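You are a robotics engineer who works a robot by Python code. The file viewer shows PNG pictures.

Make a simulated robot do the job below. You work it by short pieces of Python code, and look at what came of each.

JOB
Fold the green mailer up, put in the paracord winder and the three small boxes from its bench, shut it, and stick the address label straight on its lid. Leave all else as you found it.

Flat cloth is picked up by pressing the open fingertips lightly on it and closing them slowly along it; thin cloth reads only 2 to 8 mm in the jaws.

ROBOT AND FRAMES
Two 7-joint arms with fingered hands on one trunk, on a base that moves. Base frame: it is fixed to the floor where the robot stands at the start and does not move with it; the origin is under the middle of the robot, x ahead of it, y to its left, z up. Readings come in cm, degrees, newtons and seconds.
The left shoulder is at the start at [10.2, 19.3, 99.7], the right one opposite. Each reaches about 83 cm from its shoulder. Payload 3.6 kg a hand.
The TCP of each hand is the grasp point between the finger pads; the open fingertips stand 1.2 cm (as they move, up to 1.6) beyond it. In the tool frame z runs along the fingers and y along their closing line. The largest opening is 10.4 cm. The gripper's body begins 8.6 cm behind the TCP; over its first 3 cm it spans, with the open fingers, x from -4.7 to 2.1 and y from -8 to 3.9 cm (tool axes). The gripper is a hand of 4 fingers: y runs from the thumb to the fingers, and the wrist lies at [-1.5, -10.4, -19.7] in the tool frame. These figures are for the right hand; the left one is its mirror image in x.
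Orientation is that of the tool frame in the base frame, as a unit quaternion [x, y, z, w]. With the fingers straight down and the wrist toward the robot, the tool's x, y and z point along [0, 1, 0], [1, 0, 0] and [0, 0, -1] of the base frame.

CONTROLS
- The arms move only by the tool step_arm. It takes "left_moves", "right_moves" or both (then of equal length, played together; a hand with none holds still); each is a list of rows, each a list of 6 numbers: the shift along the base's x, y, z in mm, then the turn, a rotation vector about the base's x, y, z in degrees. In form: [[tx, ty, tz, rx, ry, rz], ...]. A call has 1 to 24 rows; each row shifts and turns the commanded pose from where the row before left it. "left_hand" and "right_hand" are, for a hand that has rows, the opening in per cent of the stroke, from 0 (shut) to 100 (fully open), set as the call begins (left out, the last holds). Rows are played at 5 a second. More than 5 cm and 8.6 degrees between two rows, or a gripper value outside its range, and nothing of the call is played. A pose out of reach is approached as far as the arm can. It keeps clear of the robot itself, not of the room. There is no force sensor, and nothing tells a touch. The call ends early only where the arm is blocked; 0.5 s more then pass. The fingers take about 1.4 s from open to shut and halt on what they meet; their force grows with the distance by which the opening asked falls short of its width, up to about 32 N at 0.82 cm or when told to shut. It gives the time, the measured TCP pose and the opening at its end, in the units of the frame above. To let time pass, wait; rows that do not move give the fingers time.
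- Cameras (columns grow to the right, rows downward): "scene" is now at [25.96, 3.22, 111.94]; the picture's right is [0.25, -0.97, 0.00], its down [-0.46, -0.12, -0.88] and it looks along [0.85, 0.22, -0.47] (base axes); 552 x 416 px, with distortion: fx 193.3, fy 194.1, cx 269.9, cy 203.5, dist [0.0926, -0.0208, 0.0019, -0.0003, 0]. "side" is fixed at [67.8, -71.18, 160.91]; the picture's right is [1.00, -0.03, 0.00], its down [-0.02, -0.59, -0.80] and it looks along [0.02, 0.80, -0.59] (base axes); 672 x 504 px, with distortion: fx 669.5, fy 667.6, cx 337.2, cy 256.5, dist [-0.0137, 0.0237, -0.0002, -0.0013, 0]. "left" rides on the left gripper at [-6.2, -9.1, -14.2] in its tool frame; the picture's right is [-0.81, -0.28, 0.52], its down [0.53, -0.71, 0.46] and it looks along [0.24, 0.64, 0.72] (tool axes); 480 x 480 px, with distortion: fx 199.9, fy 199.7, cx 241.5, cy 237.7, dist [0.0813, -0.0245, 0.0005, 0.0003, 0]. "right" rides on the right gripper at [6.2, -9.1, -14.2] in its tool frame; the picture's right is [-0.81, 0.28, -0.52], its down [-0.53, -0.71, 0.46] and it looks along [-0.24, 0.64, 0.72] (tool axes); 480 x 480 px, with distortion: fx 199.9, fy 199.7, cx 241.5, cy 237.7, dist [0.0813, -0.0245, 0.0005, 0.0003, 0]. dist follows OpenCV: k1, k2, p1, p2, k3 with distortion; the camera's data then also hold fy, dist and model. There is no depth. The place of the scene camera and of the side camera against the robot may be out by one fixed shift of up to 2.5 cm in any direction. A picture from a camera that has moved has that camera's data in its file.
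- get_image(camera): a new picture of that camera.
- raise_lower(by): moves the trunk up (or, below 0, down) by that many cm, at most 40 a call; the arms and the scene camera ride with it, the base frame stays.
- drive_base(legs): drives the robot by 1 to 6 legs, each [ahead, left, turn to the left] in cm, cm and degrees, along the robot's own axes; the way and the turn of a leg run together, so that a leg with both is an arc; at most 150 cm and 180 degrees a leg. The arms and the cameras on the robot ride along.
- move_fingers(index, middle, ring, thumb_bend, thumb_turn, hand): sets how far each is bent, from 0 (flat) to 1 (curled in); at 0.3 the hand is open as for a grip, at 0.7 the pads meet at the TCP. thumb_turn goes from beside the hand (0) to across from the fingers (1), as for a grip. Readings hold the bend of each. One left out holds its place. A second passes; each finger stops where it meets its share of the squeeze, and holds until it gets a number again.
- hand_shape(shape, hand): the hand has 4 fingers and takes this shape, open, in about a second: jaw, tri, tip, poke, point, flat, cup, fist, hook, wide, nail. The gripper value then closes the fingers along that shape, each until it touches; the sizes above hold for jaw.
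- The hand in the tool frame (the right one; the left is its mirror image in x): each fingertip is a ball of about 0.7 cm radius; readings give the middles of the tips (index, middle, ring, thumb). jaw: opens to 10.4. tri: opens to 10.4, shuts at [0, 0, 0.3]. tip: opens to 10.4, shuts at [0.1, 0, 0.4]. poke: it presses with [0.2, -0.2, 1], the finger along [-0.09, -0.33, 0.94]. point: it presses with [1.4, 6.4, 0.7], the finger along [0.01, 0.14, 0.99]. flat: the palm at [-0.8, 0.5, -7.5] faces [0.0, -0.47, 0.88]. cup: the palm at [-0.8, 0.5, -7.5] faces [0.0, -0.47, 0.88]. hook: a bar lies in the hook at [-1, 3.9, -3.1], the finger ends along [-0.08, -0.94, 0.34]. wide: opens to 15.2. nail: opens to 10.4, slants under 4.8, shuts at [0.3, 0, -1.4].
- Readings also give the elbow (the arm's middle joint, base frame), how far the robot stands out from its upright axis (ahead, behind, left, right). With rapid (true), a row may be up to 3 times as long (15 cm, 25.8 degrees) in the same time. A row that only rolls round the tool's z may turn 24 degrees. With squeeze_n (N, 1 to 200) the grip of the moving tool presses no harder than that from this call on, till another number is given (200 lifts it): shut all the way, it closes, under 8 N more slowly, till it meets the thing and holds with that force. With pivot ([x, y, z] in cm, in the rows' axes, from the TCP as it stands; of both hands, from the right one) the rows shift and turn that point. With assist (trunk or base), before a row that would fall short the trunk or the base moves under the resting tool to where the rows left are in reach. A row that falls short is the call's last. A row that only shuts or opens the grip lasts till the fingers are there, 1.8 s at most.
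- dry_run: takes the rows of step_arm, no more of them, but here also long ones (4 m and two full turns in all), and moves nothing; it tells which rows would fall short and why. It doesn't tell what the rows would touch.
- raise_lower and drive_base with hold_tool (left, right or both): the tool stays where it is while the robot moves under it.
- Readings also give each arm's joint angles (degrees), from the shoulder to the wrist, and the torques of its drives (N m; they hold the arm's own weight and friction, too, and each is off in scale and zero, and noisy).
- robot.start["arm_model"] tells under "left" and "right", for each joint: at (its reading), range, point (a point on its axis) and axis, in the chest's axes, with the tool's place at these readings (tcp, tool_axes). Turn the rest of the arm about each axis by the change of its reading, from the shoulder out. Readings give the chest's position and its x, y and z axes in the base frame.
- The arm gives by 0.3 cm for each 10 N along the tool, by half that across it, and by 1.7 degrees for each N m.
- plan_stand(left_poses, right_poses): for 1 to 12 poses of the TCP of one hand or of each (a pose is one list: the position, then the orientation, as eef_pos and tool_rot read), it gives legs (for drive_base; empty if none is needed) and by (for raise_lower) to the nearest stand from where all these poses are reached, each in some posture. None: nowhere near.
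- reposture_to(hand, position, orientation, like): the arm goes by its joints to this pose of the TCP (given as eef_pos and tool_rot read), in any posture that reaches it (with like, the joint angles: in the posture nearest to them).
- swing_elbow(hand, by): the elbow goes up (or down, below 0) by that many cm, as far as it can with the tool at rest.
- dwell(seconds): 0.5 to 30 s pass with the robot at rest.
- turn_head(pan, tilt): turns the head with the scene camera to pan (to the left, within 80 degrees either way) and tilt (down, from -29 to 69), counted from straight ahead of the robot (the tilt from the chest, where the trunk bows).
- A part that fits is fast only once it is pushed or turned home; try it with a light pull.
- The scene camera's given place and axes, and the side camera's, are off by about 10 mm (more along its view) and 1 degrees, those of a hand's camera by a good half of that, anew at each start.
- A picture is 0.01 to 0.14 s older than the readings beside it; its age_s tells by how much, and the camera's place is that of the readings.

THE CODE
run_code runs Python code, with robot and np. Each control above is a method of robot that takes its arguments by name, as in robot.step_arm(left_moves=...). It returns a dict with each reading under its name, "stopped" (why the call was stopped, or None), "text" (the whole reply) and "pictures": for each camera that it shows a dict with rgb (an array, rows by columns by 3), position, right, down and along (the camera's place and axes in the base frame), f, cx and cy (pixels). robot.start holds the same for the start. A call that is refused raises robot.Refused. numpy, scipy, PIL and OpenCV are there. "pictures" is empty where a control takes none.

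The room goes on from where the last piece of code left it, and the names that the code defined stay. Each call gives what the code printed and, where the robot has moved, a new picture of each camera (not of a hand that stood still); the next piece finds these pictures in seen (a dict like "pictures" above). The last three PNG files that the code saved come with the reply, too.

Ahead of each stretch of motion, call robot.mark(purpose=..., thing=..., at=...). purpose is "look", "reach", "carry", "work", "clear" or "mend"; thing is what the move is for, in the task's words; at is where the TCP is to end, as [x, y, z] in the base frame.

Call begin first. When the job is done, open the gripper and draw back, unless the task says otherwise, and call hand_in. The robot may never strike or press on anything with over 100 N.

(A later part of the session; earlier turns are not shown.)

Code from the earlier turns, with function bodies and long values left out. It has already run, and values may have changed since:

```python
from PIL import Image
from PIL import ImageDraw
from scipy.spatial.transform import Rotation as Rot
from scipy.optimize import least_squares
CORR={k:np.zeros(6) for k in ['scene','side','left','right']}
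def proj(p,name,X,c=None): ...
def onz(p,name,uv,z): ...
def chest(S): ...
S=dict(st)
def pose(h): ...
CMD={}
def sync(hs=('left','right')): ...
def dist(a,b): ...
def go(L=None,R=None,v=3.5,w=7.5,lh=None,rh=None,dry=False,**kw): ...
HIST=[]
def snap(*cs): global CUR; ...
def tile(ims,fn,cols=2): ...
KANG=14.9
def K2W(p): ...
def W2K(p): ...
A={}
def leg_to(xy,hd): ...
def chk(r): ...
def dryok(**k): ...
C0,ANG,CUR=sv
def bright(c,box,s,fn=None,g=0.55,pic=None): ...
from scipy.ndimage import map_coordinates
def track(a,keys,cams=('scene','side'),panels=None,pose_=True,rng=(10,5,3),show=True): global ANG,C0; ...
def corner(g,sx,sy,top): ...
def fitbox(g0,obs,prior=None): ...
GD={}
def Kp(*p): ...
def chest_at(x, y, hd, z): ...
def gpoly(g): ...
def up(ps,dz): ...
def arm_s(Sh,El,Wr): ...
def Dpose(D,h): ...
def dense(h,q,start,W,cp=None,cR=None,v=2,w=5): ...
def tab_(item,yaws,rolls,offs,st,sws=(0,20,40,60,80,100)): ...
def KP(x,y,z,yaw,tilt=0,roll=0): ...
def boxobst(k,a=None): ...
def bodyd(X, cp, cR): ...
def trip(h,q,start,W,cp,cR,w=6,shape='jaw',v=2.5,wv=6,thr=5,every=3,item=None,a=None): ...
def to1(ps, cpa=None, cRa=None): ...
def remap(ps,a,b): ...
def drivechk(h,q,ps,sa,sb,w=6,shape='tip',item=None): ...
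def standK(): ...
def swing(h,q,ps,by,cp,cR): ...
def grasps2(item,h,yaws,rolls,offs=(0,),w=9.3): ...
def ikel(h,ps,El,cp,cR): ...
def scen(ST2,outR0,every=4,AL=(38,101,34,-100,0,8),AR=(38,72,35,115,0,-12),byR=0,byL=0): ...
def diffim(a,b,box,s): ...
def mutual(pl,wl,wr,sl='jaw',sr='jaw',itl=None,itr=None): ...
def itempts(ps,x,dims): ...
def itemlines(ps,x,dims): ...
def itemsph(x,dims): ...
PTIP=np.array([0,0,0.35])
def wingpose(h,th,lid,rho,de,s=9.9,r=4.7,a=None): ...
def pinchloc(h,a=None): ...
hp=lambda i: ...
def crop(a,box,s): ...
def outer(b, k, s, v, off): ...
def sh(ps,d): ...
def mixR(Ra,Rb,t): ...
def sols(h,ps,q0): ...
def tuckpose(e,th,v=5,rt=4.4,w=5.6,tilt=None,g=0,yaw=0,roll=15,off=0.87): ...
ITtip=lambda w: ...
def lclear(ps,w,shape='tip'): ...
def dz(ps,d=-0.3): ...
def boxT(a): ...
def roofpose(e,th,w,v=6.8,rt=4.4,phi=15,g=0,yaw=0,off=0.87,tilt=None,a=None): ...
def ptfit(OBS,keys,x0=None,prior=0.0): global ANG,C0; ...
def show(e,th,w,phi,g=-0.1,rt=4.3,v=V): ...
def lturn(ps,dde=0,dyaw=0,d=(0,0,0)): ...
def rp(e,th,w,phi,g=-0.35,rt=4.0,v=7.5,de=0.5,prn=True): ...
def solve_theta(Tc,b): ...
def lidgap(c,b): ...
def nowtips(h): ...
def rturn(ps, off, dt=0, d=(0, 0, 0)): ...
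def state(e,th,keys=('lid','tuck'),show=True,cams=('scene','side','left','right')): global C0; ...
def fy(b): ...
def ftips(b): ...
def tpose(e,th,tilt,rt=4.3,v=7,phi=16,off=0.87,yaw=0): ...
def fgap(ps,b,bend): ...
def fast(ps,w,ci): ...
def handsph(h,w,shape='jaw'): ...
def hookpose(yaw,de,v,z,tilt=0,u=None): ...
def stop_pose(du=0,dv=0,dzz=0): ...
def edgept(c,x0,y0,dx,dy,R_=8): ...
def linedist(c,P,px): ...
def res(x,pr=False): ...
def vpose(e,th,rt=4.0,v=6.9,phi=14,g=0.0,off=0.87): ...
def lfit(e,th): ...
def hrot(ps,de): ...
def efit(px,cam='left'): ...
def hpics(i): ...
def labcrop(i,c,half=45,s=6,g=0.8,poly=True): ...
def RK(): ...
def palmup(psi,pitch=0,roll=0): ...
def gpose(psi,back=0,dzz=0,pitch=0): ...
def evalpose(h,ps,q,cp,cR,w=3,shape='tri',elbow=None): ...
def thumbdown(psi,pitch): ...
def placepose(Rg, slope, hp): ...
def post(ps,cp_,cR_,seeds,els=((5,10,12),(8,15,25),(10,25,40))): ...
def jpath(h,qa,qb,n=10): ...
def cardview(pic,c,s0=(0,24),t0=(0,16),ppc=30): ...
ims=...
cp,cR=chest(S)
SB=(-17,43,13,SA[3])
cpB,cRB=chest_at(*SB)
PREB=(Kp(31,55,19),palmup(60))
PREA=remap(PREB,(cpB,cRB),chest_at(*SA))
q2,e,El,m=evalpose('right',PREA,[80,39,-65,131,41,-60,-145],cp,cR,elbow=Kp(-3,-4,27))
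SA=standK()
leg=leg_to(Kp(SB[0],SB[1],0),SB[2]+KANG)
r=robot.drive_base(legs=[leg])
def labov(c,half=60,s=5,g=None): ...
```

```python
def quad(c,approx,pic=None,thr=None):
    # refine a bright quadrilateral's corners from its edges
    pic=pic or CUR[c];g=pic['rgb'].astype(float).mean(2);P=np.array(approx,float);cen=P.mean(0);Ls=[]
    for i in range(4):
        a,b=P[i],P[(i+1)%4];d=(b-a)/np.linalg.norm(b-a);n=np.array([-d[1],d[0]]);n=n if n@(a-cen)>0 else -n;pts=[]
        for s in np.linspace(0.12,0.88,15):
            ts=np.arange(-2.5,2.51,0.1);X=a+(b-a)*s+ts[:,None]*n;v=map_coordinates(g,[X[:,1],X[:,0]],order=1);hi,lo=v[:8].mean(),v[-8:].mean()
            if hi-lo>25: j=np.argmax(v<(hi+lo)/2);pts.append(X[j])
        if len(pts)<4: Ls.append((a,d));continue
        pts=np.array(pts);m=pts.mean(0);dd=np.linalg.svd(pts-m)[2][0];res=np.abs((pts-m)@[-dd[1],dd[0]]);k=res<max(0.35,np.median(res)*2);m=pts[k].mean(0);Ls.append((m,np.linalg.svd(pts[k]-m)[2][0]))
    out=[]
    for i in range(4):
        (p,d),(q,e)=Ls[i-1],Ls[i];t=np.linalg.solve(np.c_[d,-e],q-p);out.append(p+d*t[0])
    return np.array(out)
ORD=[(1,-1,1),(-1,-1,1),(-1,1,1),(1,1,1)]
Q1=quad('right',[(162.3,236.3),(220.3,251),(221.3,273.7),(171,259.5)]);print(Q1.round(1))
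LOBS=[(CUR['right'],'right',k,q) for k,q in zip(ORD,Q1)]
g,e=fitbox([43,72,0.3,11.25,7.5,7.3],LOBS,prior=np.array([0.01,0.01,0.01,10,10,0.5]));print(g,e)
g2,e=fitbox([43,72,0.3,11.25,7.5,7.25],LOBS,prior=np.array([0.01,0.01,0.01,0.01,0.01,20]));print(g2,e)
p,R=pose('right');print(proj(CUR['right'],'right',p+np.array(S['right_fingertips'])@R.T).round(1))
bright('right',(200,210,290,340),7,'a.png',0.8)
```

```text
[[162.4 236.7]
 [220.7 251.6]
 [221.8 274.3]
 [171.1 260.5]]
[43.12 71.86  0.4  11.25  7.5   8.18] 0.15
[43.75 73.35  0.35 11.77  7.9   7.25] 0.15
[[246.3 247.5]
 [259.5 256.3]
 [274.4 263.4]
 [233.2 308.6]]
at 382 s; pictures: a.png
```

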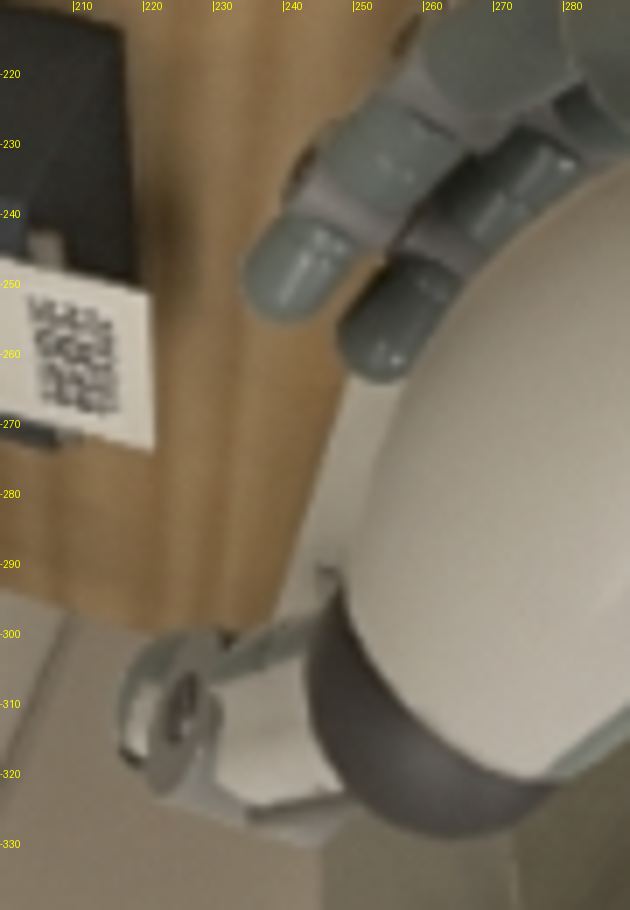

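```python
print(CORR)
GP=np.array([39.1,70.4,7.3]);cp,cR=chest(S)
W=[gpose(60,11.5,5.5),gpose(60,7.5,1.5)]
q3=trip('right',S['right_joint angles'],CMD['right'],W,cp,cR,w=4.6,shape='jaw',v=3,wv=7,every=0,a=A,thr=6)
if dryok(R=W,v=[3,2.2]):
    r=go(R=W,v=[3,2.2],rh=26)
    snap();print(S['right_joint angles'],W2K(pose('right')[0]),W2K(CMD['right'][0]),S['right_width'],S['right_fingertips'])
    tile([labov('right',75,5.5),labov('side',75,5.5)],'a.png',2)
```

```text
{'scene': array([-0.24, -0.49, -1.27, -1.06, -0.13, -0.18]), 'side': array([-0.17,  0.03, -0.33, -0.04,  0.03,  0.03]), 'left': array([ 0.2 ,  0.29,  0.02, -0.61, -0.32, -0.15]), 'right': array([-0.07,  0.26,  0.07,  0.08,  0.34, -0.67])}
worst {'card': (6.9, 'thumb', 0), 'strut': (4.0, 'ringtip', 4), 'foot': (3.4, 'ring', 4), 'disp': (4.9, 'idxtip', 4), 'label': (4.2, 'midtip', 4), 'table': (4.6, 'palm', 4)}
dry 6 every row is in reach
right fingertips at the last pose, as now bent (base frame): [[83.2, 41.7, 85.7], [81.6, 42.2, 85.7], [80.0, 42.3, 85.7], [82.6, 41.8, 91.8]]
[76.4, 28.1, -79.0, 102.6, 25.2, -42.3, -141.9] [35.26 63.61  8.73] [35.18 63.6   8.8 ] 4.04 [[0.65, 2.68, 0.36], [-1.04, 2.66, 0.43], [-2.68, 2.75, 0.11], [-0.02, -2.73, 0.25]]
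at 383 s; pictures: scene, right, side, a.png
```

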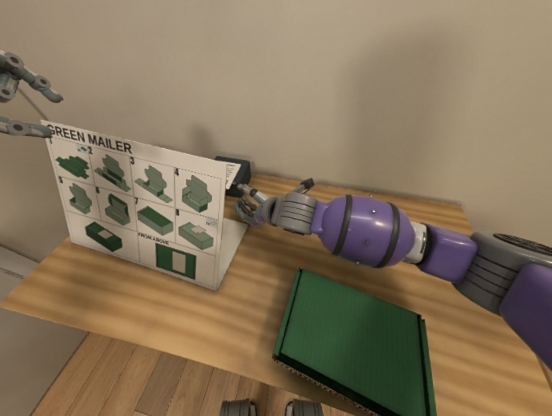

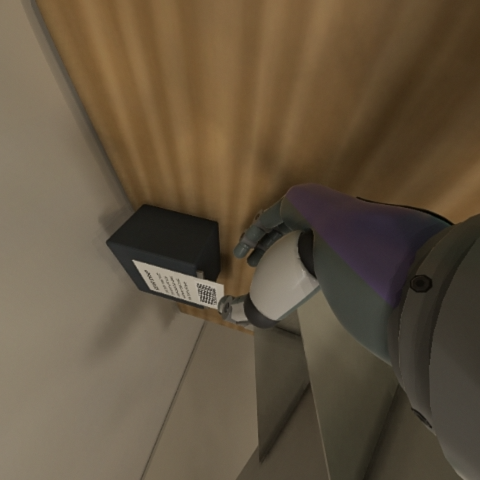

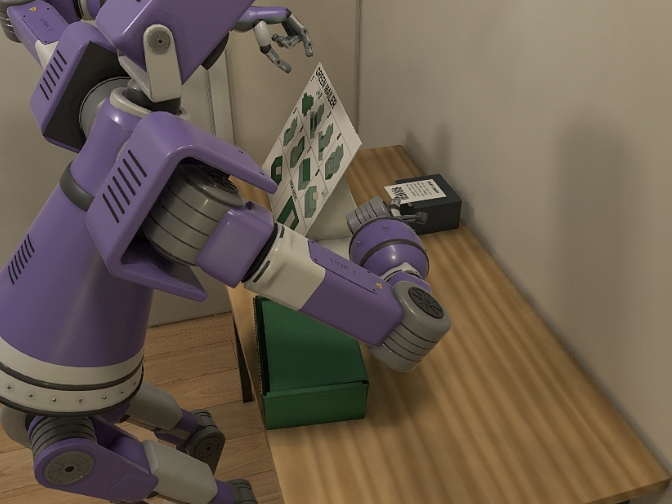

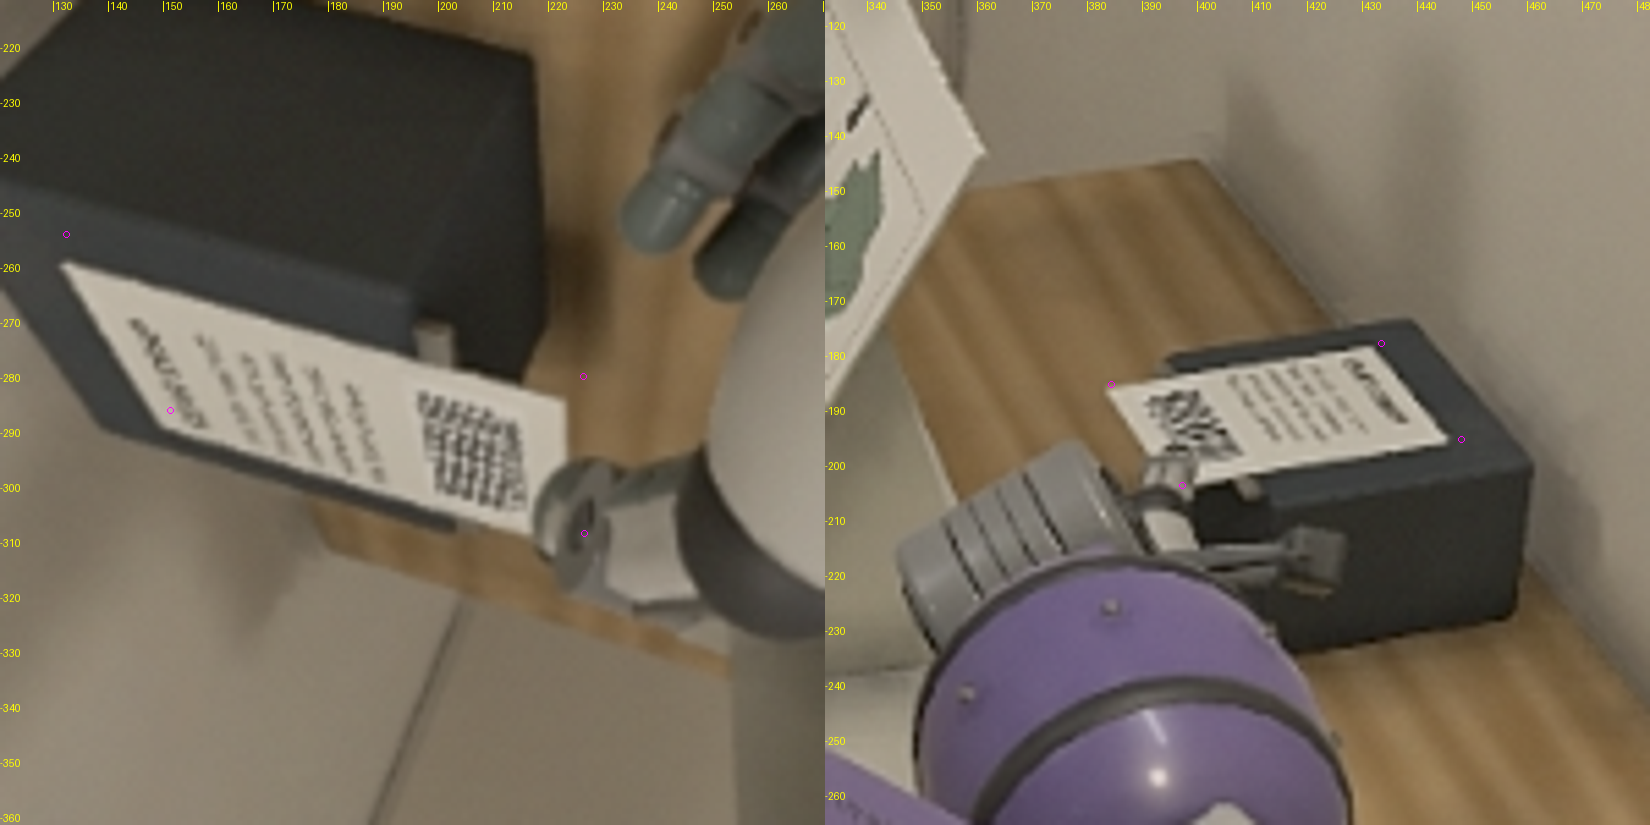

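```python
V1=LOBS[0][0];V2=CUR['right'];pT,RT=pose('right');TIPS2=pT+np.array(S['right_fingertips'])@RT.T
LO=[(V1,k,q) for k,q in zip(ORD,Q1)]+[(V2,ORD[0],(131.3,258.8)),(V2,ORD[1],(223,284)),(V2,ORD[3],(149.7,289))]
DO=[(V2,(-1,-1,1),(195.5,263.7)),(V2,(-1,-1,0),(216.5,221.5)),(V2,(-1,1,0),(220,271)),(V2,(1,1,1),(139,289.5)),(V2,(-1,1,1),(203.5,308)),(V1,(-1,-1,1),(203,237.5)),(V1,(-1,-1,0),(216.5,213)),(V1,(1,1,1),(163,261.5)),(V1,(-1,1,1),(208,273.5))]
c0=CORR['right'].copy()
def res(x,wt=1):
    CORR['right']=x[:6];g=x[6:12];d=x[12:18];r=[]
    for p,k,uv in LO: r+=list((proj(p,'right',corner(g,*k)[None])[0]-uv)*2)
    for p,k,uv in DO: r+=list(proj(p,'right',corner(d,*k)[None])[0]-uv)
    r+=list(wt*(proj(V2,'right',TIPS2[:2])-[(240,250.5),(253.3,259)]).ravel()*0.7)
    r+=list((x[:6]-c0)/[0.25,0.25,0.25,0.3,0.3,0.3]);r+=[(g[5]-d[5]-0.12)*5]
    return np.array(r)
for wt in (0,1):
    s_=least_squares(res,np.r_[c0,43.3,72.5,0.3,11.4,7.6,7.3,GD['disp']],args=(wt,));res(s_.x)
    print(wt,s_.x[:6].round(2),s_.x[6:12].round(2),s_.x[12:].round(2),np.abs(s_.fun).max().round(1),'near-right corner',W2K(corner(s_.x[6:12],-1,-1,1)).round(2),'tips',proj(V2,'right',TIPS2[:2]).round(1).tolist())
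XB=s_.x.copy();CORR['right']=c0
```

```text
0 [-0.02  0.14  0.18 -0.13  0.66 -0.58] [43.48 73.41  0.27 11.72  7.87  7.13] [46.4  73.11  0.18 10.96 12.17  6.94] 1.1 near-right corner [37.64 69.45  7.18] tips [[242.4, 248.8], [255.7, 258.3]]
1 [ 0.16  0.06  0.15 -0.08  0.71 -0.61] [43.26 73.22  0.33 11.68  7.83  7.06] [46.14 72.85  0.24 10.89 12.08  6.89] 1.2 near-right corner [37.44 69.27  7.11] tips [[240.3, 249.9], [253.6, 259.3]]
at 383 s; pictures: none, as the robot has not moved
```

```python
CORR['right']=XB[:6].copy()
GD['label']=np.array([43.3,73.25,0.3,11.65,7.8,7.08]);GD['disp']=np.array([46.2,72.9,0.2,10.9,12.1,6.9])
GP=np.array([38.7,71.9,7.1]);cp,cR=chest(S)
for psi in (63,68):
    W=[gpose(psi,4.5,0),gpose(psi),(K2W(GP+[0,-0.3,3])-palmup(psi)@PTIP,palmup(psi)),(K2W(GP+[-0.5,-4,6])-palmup(psi)@PTIP,palmup(psi)),(K2W(GP+[-3,-13,10])-palmup(psi)@PTIP,palmup(psi))]
    q3=trip('right',S['right_joint angles'],CMD['right'],W,cp,cR,w=3.2,shape='tip',v=2,wv=7,every=2,a=A,thr=4)
n,c,r=handsph('right',10.4,'tip');print('lowest when open',(W2K(CMD['right'][0]+c@CMD['right'][1].T)[:,2]-r).min())
```

```text
0 [36. 65.  8.] [  77   26  -80   99   26  -40 -143]  el [19. 20. 22.] foot/ring:3.8 label/idxtip:3.9
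2 [36. 68.  7.] [  79   21  -82   91   30  -36 -147]  el [20. 23. 22.] label/idxtip:2.2 foot/ring:2.5 strut/ring:2.6 table/palm:2.9 disp/idxtip:3.3
4 [38. 70.  7.] [  81   16  -83   83   32  -34 -149]  el [20. 26. 22.] label/mid:1.6 disp/idxtip:2.0 strut/ring:2.3 foot/ring:2.5 table/palm:2.9 card/wrist:3.9
6 [39. 71.  9.] [  83   14  -83   82   35  -35 -149]  el [21. 27. 23.] label/idxtip:0.2 disp/idxtip:1.3 strut/ring:2.4 card/wrist:2.8
8 [38. 70. 11.] [  85   17  -82   88   36  -39 -149]  el [22. 25. 24.] label/idx:0.1 disp/idxtip:2.2 card/wrist:3.3 strut/ring:3.4
10 [38. 68. 13.] [  86   23  -81   95   38  -41 -148]  el [22. 22. 25.] label/idxtip:3.2 disp/idx:3.6
12 [37. 65. 14.] [  86   28  -80  102   38  -43 -147]  el [22. 19. 26.] 
14 [36. 62. 16.] [  87   34  -79  109   39  -44 -147]  el [21. 16. 27.] 
16 [36. 59. 17.] [  87   40  -79  115   41  -44 -147]  el [20. 13. 28.] 
worst {'card': (2.5, 'wrist', 7), 'strut': (2.1, 'ring', 5), 'foot': (2.5, 'ring', 4), 'disp': (1.3, 'idxtip', 6), 'label': (-0.6, 'idx', 7), 'table': (2.9, 'palm', 2)}
0 [36. 65.  8.] [  78   26  -81   98   29  -38 -146]  el [20. 20. 22.] foot/ring:3.9 label/idxtip:3.9
2 [37. 67.  7.] [  84   22  -86   88   40  -30 -154]  el [21. 22. 24.] label/idxtip:2.2 foot/ring:2.5 table/palm:2.9 disp/idxtip:3.0 strut/ring:3.4
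4 [38. 70.  7.] [  85   17  -87   81   43  -28 -156]  el [21. 25. 24.] label/mid:1.5 disp/idxtip:1.9 foot/ring:2.5 strut/ring:2.9 table/palm:2.9
6 [39. 71.  9.] [  88   15  -87   80   45  -29 -157]  el [22. 26. 25.] label/idxtip:0.2 disp/idxtip:1.3 strut/ring:3.1
8 [38. 70. 11.] [  89   19  -86   86   46  -32 -156]  el [22. 25. 26.] label/idx:0.1 disp/idx:2.1
10 [38. 68. 13.] [  91   24  -86   93   47  -35 -155]  el [23. 22. 27.] label/idxtip:3.2 disp/idx:3.5
12 [37. 65. 14.] [  91   30  -85  100   47  -36 -154]  el [22. 19. 28.] 
14 [36. 62. 16.] [  91   36  -84  107   47  -37 -153]  el [22. 16. 29.] 
16 [36. 59. 17.] [  92   42  -84  113   49  -38 -153]  el [21. 13. 30.] 
worst {'card': (3.9, 'wrist', 7), 'strut': (2.8, 'ring', 5), 'foot': (2.5, 'ring', 2), 'disp': (1.3, 'idxtip', 6), 'label': (-0.6, 'idx', 7), 'table': (2.9, 'palm', 2)}
lowest when open 1.9999999999999971
at 383 s; pictures: none, as the robot has not moved
```

```python
snap()
print(GP, GD['label'], GD['disp'])
print(standK())
print(S['text'][:3000] if 'text' in S else S.keys())
```

```text
[38.7 71.9  7.1] [43.3  73.25  0.3  11.65  7.8   7.08] [46.2 72.9  0.2 10.9 12.1  6.9]
(np.float64(-16.37711146360665), np.float64(42.56989635197151), 12.999999999999998, 120.33)
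t: 383.3
left_eef_pos: [63.44, 55.07, 115.75]
left_tool_rot: [0.536, 0.788, 0.078, 0.293]
left_width: 3.64
left_shape: tip
left_bend: [0.56, 0.93, 0.95, 0.56, 1.0]
left_fingertips: [[-0.02, 2.52, 0.44], [0.78, -0.39, -4.75], [2.51, -0.62, -5.53], [-0.01, -2.63, 0.3]]
left_joint angles: [78.4, 110.6, -44.6, 131.5, 96.2, -22.0, 34.4]
left_joint torques: [5.72, 6.5, 5.25, -2.8, -0.02, 0.96, -0.26]
left_elbow: [15.34, 51.92, 126.74]
right_eef_pos: [82.51, 41.65, 88.63]
right_tool_rot: [0.701, -0.094, 0.092, -0.701]
right_width: 4.04
right_shape: wide
right_bend: [0.55, 0.55, 0.55, 0.53, 1.0]
right_fingertips: [[0.65, 2.68, 0.36], [-1.04, 2.66, 0.43], [-2.68, 2.75, 0.11], [-0.02, -2.73, 0.25]]
right_joint angles: [76.4, 28.1, -79.0, 102.6, 25.2, -42.3, -141.9]
right_joint torques: [12.63, 0.5, 6.6, 4.02, -0.33, 0.44, 0.06]
right_elbow: [78.13, -5.73, 101.65]
right joints allow a turn about the tool's z of: [30.0, -150.0]
trunk travel left (down, up): [-42.6, 11.1]
robot x, y, heading: [38.02, 8.04, 27.9]
stands out: [56.9, 26.0, 56.3, 37.9]
chest position: [41.99, 10.46, 120.33]
chest axes: [[0.794, 0.4221, -0.4375], [-0.4693, 0.883, 0.0001], [0.3863, 0.2053, 0.8992]]
head pan, tilt: [0.0, 49.9]
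at 383 s; pictures: none, as the robot has not moved
```

```python
Image.fromarray(CUR['right']['rgb']).resize((960,960)).save('a.png')
Image.fromarray(CUR['side']['rgb']).resize((1344,1008)).save('b.png')
Image.fromarray(CUR['scene']['rgb']).resize((1104,832)).save('c.png')
print(PTIP, [ (w,ITtip(w)) for w in (0,3,10)])
```

```text
[0.   0.   0.35] [(0, array([0. , 0.7, 0.4])), (3, array([0.  , 2.22, 0.39])), (10, array([0.  , 5.66, 0.35]))]
at 383 s; pictures: a.png, b.png, c.png
```

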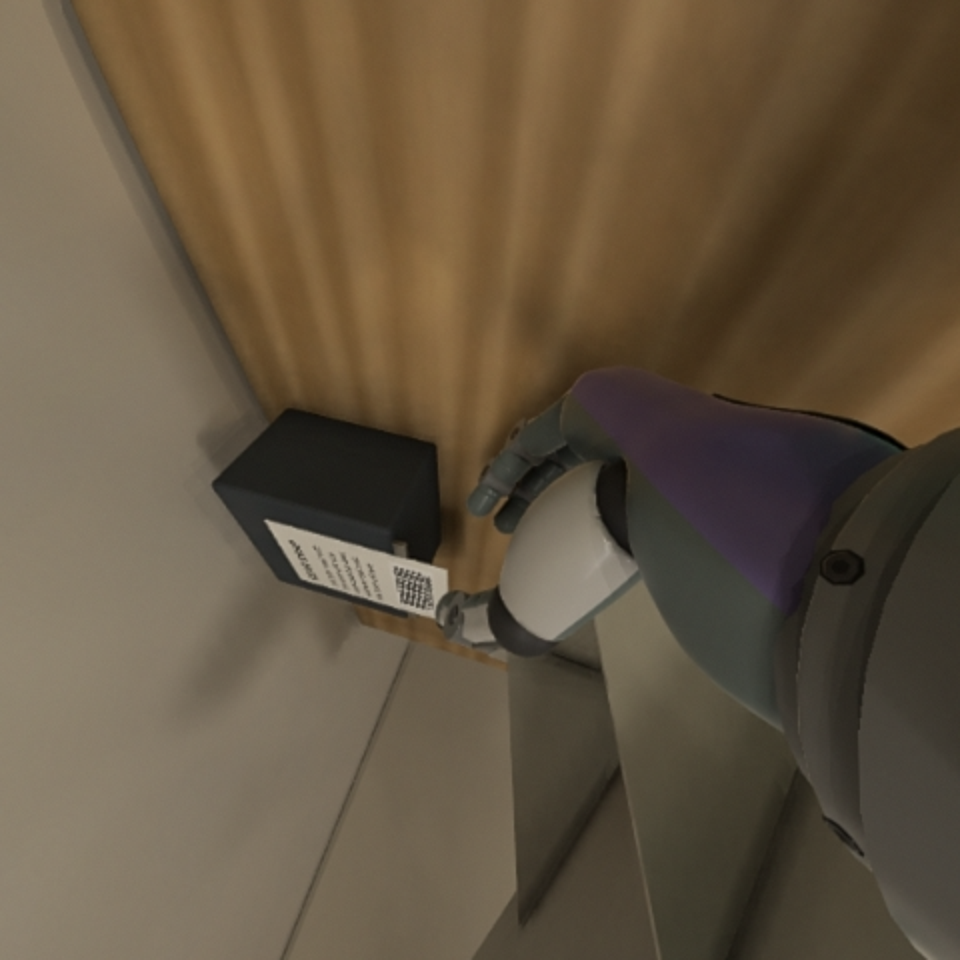

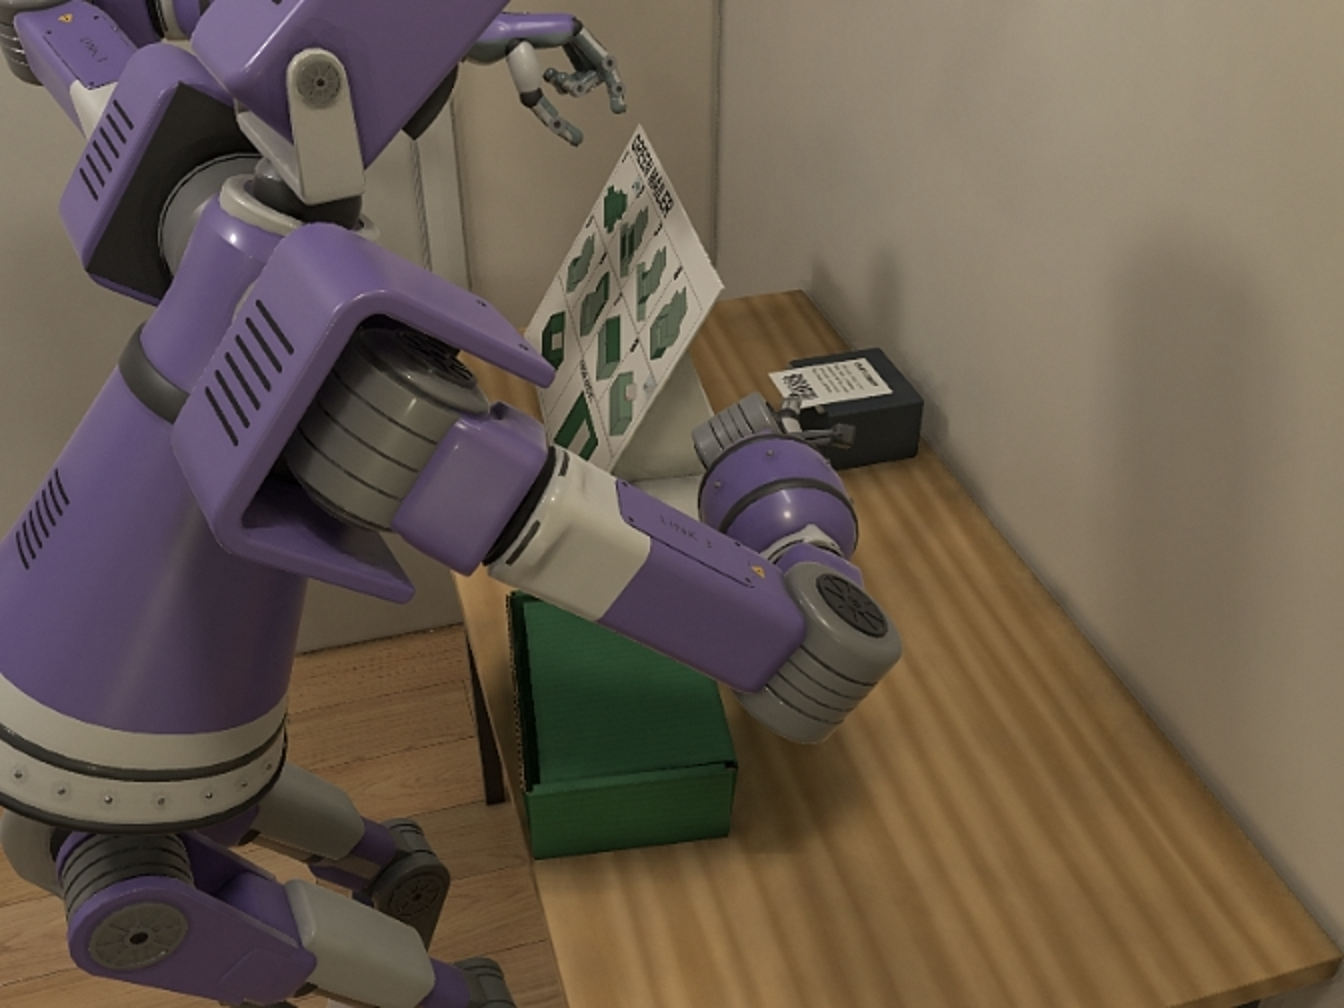

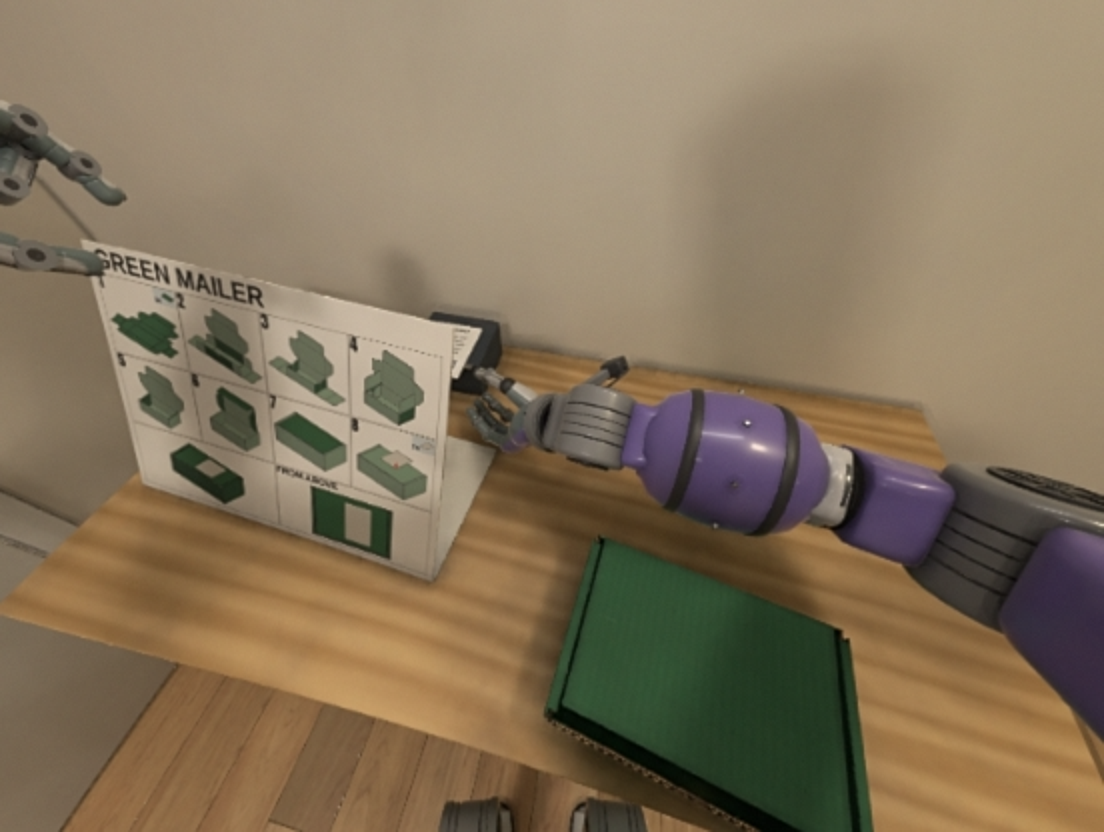

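```python
cp,cR=chest(S);q=np.array(S['right_joint angles'])
for psi in (62,66):
    print('psi',psi)
    qq=trip('right',q,CMD['right'],[gpose(psi,4.5,0),gpose(psi)],cp,cR,w=3.2,shape='tip',every=2,thr=4)
print(robot.dry_run.__doc__)
go(R=[gpose(66,4.5,0),gpose(66)],dry=True)
```

```text
psi 62
0 [36. 66.  8.] [  77   24  -80   97   26  -40 -144]  el [19. 21. 21.] label/idxtip:3.3 foot/ring:3.4 strut/ring:3.7 table/palm:3.8
2 [37. 70.  7.] [  80   17  -82   86   30  -36 -147]  el [20. 25. 22.] label/idxtip:1.7 strut/ring:2.2 disp/idxtip:2.4 foot/ring:2.5 table/palm:2.9
3 [39. 72.  7.] [  81   13  -82   80   32  -34 -148]  el [20. 27. 22.] label/mid:0.6 disp/idxtip:1.3 strut/ring:1.9 foot/ring:2.5 card/wrist:2.9 table/palm:2.9
worst {'card': (2.9, 'wrist', 3), 'strut': (1.9, 'ring', 3), 'foot': (2.5, 'ring', 2), 'disp': (1.3, 'idxtip', 3), 'label': (0.6, 'mid', 3), 'table': (2.9, 'palm', 1)}
psi 66
0 [36. 66.  8.] [  79   25  -81   96   29  -38 -146]  el [20. 21. 22.] label/idxtip:3.3 foot/ring:3.5 table/palm:3.8 strut/ring:4.0
2 [38. 70.  7.] [  83   18  -85   84   37  -31 -152]  el [21. 25. 23.] label/idxtip:1.7 disp/idxtip:2.2 foot/ring:2.5 strut/ring:2.8 table/palm:2.9
3 [39. 72.  7.] [  85   14  -86   78   40  -30 -154]  el [21. 27. 24.] label/mid:0.5 disp/idxtip:1.3 strut/ring:2.5 foot/ring:2.6 table/palm:2.9
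worst {'card': (4.1, 'wrist', 3), 'strut': (2.5, 'ring', 3), 'foot': (2.5, 'ring', 2), 'disp': (1.3, 'idxtip', 3), 'label': (0.5, 'mid', 3), 'table': (2.9, 'palm', 1)}
None
dry 4 every row is in reach
right fingertips at the last pose, as now bent (base frame): [[84.4, 50.4, 84.3], [82.7, 50.7, 84.3], [81.1, 50.6, 84.3], [83.8, 50.3, 89.7]]
at 383 s; pictures: scene, side
```

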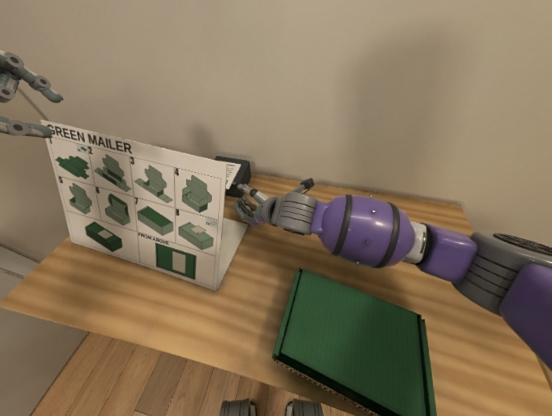

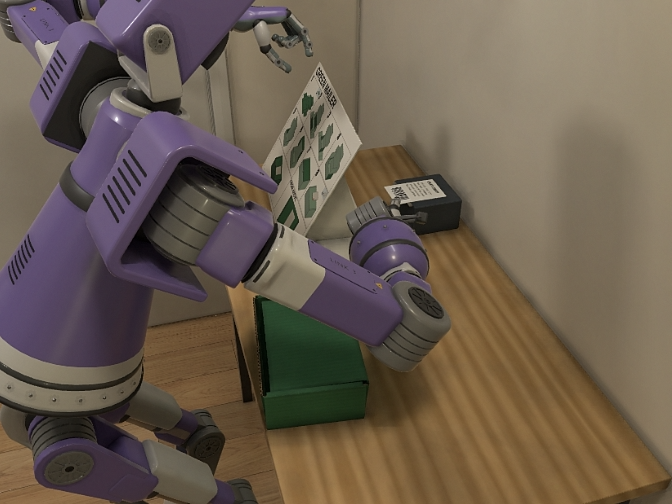

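```python
robot.mark(purpose='reach',thing='address label',at=[float(x) for x in gpose(66)[0].round(1)])
r=robot.hand_shape(shape='tip',hand='right');chk(r)
print(S['right_width'],S['right_fingertips'],S['right_eef_pos'],W2K(pose('right')[0]))
go(R=[gpose(66,4.2,0)],v=1.2,w=3,rh=31)
print(S['right_width'],S['right_fingertips'],W2K(pose('right')[0]),S['right_joint angles'])
snap()
labov('right',70,6).save('a.png')
```

```text
10.3 [[0.05, 5.8, 0.32], [-0.9, -0.36, -4.52], [-2.52, -0.77, -5.07], [0.01, -5.88, 0.15]] [82.52, 41.63, 88.65] [35.26 63.59  8.75]
3.51 [[-0.01, 2.46, 0.38], [-0.89, -0.31, -4.73], [-2.49, -0.72, -5.53], [0.03, -2.54, 0.26]] [36.86 67.65  7.  ] [82.0, 21.8, -84.6, 88.9, 35.8, -31.9, -151.2]
at 385 s; pictures: scene, right, side, a.png
```

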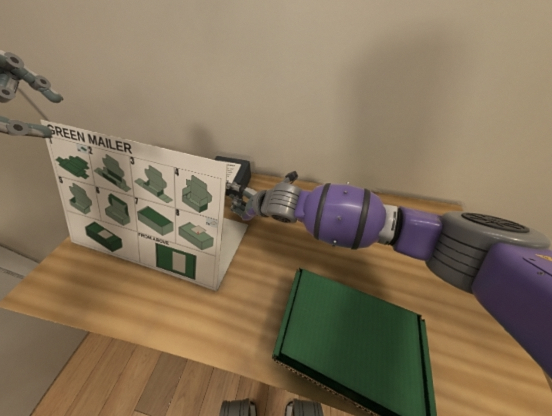

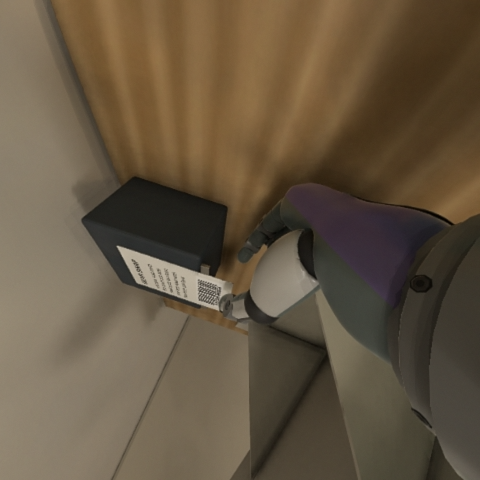

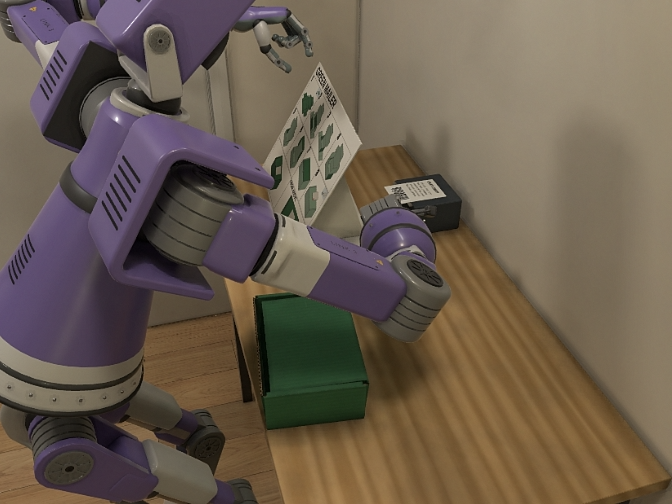

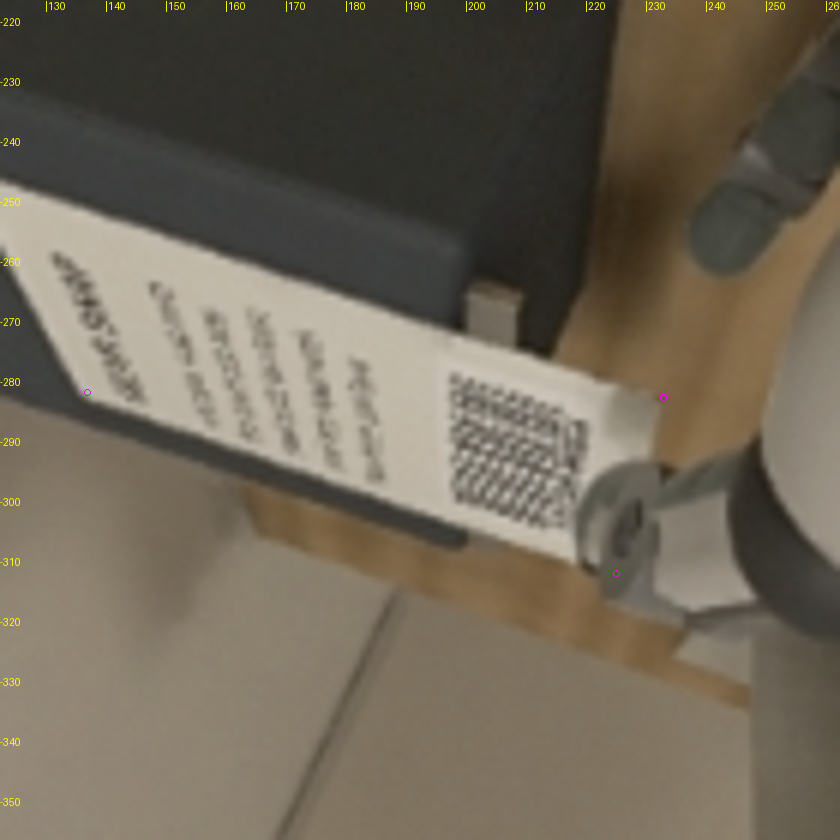

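```python
p,R=pose('right');tp=p+np.array(S['right_fingertips'])@R.T
print(proj(CUR['right'],'right',tp).round(1),W2K(tp).round(2))
g=GD['label'];print(proj(CUR['right'],'right',np.array(gpoly(g)[:4])).round(1))
qd=quad('right',[[117,246],[232,283],[224,312],[136,282]]);print(qd.round(1))
print(W2K(np.array([onz(CUR['right'],'right',u,79.95+7.08) for u in [qd[0],qd[3],[231.5,283.5],[208.5,275]]])).round(2))
bright('right',(190,230,290,330),9,'a.png',0.8)
```

```text
[[247.7 255.4]
 [287.5 264.3]
 [312.7 277.1]
 [232.2 302.7]] [[37.01 68.02  4.54]
 [34.13 63.69  7.29]
 [32.34 63.61  7.71]
 [37.   67.87  9.54]]
[[137.  282. ]
 [117.3 244.4]
 [233.1 282.8]
 [225.3 312.1]]
[[115.3 244.3]
 [233.8 283.7]
 [222.  311.9]
 [136.  282.7]]
[[[49.39 69.5   7.13]]

 [[49.32 77.52  7.13]]

 [[37.63 69.55  7.13]]

 [[39.95 69.44  7.13]]]
at 385 s; pictures: a.png
```

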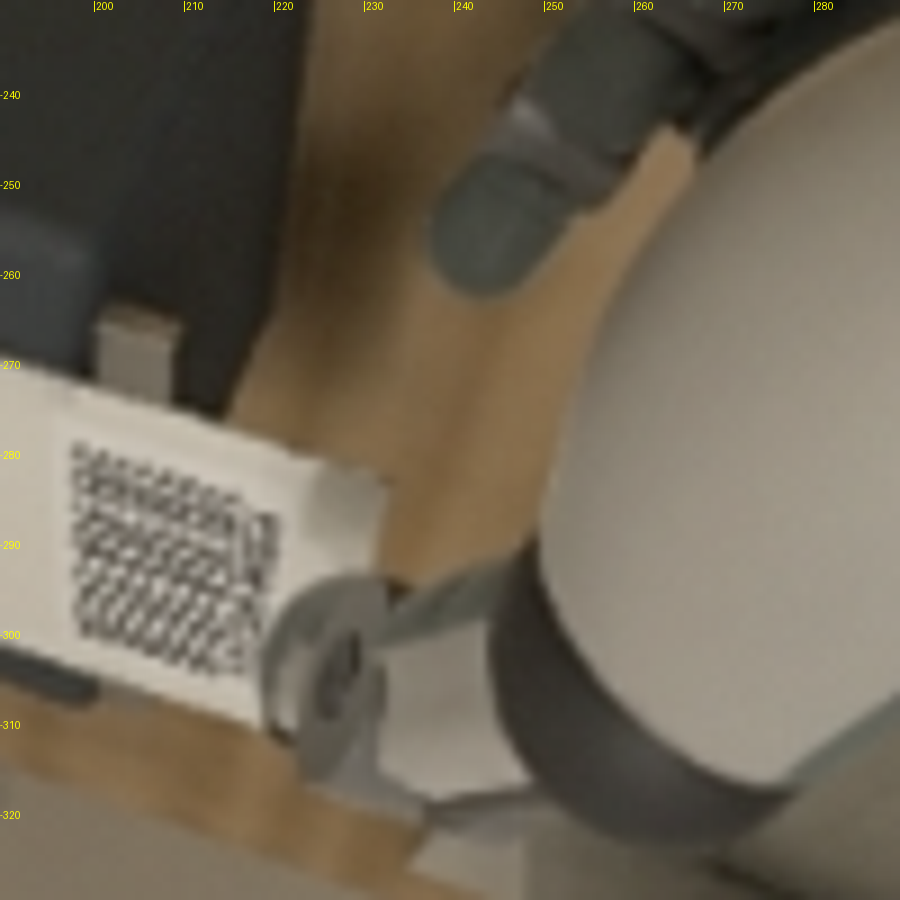

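```python
print(CORR); print(len(HIST))
for d in (0,4.4):
    print(d,W2K(onz(CUR['right'],'right',np.array([qd[0],qd[3],[232.5,283.2],[209.3,275]])+[d,0],79.95+7.08)).round(2))
```

```text
{'scene': array([-0.24, -0.49, -1.27, -1.06, -0.13, -0.18]), 'side': array([-0.17,  0.03, -0.33, -0.04,  0.03,  0.03]), 'left': array([ 0.2 ,  0.29,  0.02, -0.61, -0.32, -0.15]), 'right': array([ 0.16,  0.06,  0.15, -0.08,  0.71, -0.61])}
133
0 [[49.39 69.5   7.13]
 [49.32 77.52  7.13]
 [37.54 69.43  7.13]
 [39.87 69.39  7.13]]
4.4 [[48.86 69.22  7.13]
 [48.62 77.04  7.13]
 [37.15 69.15  7.13]
 [39.45 69.1   7.13]]
at 385 s; pictures: none, as the robot has not moved
```

```python
GP=np.array([38.4,71.8,7.2])
go(R=[gpose(66)],v=1.0,w=3)
p,R=pose('right');tp=p+np.array(S['right_fingertips'])@R.T
snap()
print(proj(CUR['right'],'right',tp).round(1),W2K(tp).round(2),S['right_joint angles'])
im=bright('right',(170,220,300,340),7,None,0.8);d=ImageDraw.Draw(im)
for X,col in ((p+R@PTIP,(255,0,0)),(K2W(GP*[1,1,0]+[0,0,7.08]),(0,255,0))):
    u=(proj(CUR['right'],'right',X)[0]-[4.4,0]+0.5-[170,220])*7;d.ellipse([u[0]-5,u[1]-5,u[0]+5,u[1]+5],outline=col)
im.save('a.png')
```

```text
[[244.4 256.9]
 [284.8 264.6]
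 [310.  277.4]
 [229.5 302.2]] [[38.5  71.81  4.84]
 [35.55 67.47  7.42]
 [33.76 67.39  7.83]
 [38.45 71.68  9.58]] [84.8, 14.5, -86.1, 79.2, 39.5, -29.9, -153.1]
at 387 s; pictures: scene, right, side, a.png
```

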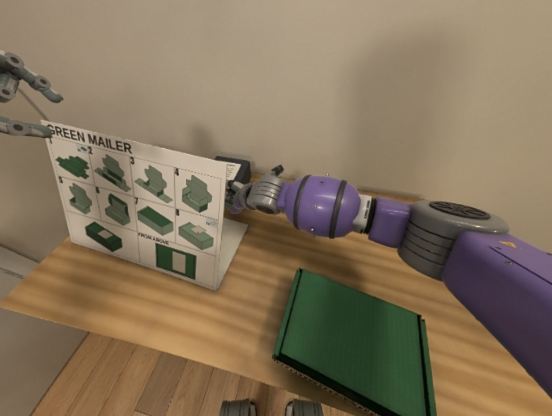

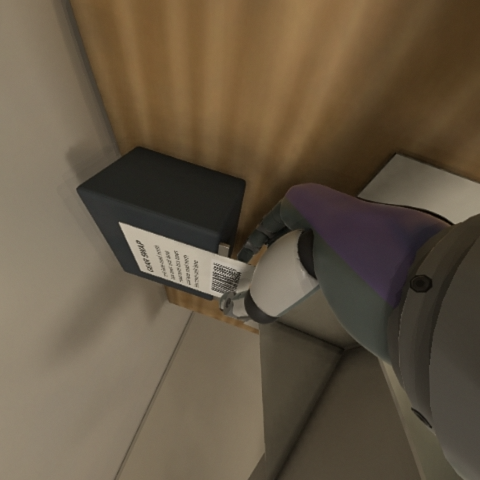

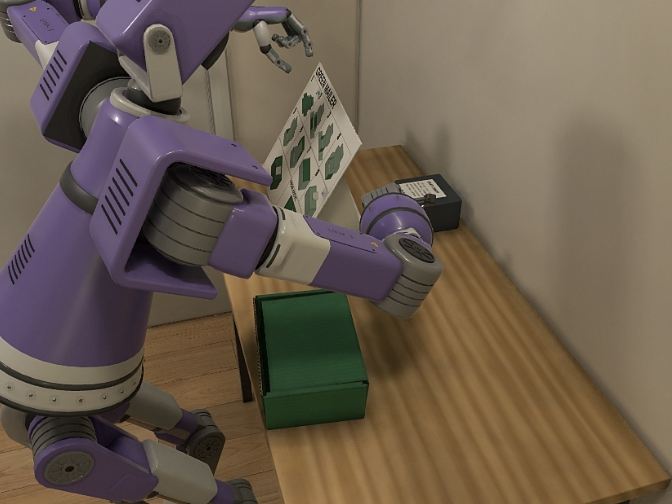

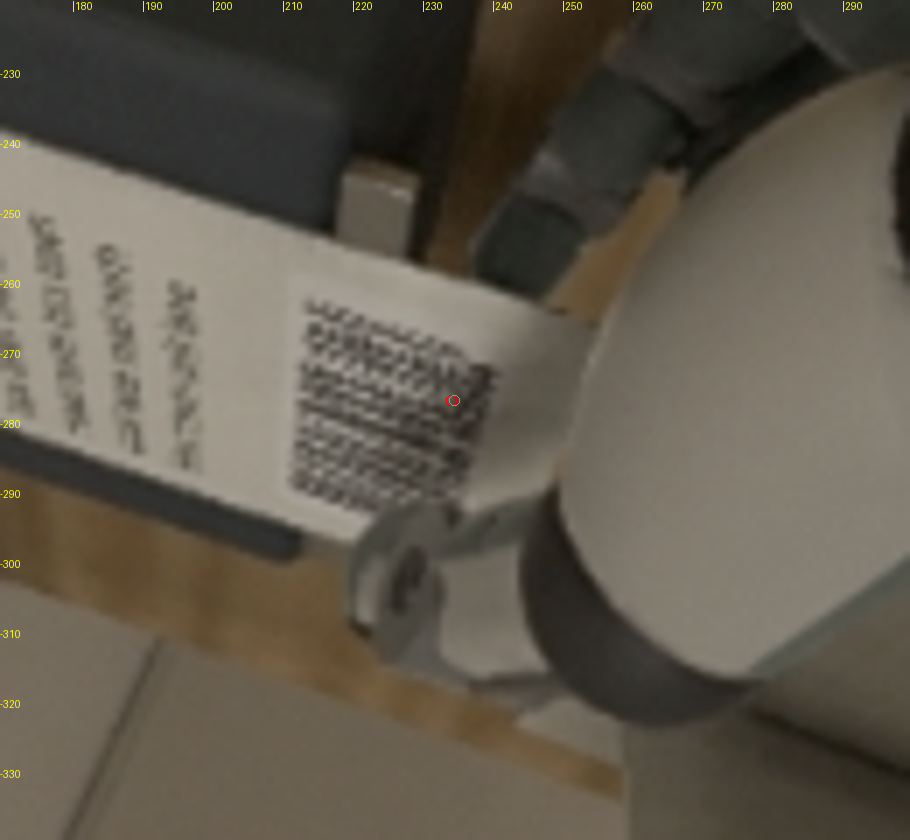

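```python
r=robot.step_arm(right_moves=[[0,0,0,0,0,0]],right_hand=0,squeeze_n=12);chk(r)
print(S['right_width'],S['right_fingertips'],S['right_bend'],W2K(pose('right')[0]))
snap()
bright('right',(100,190,300,340),5,'a.png',0.8);bright('side',(370,160,480,240),8,'b.png',0.8)
```

```text
0.01 [[0.32, 0.18, 0.45], [-0.94, -0.36, -4.79], [-2.45, -0.79, -5.6], [0.07, -0.99, 0.27]] [0.7, 0.94, 0.96, 0.68, 1.0] [38.38 71.44  7.19]
at 388 s; pictures: scene, right, side, a.png, b.png
```

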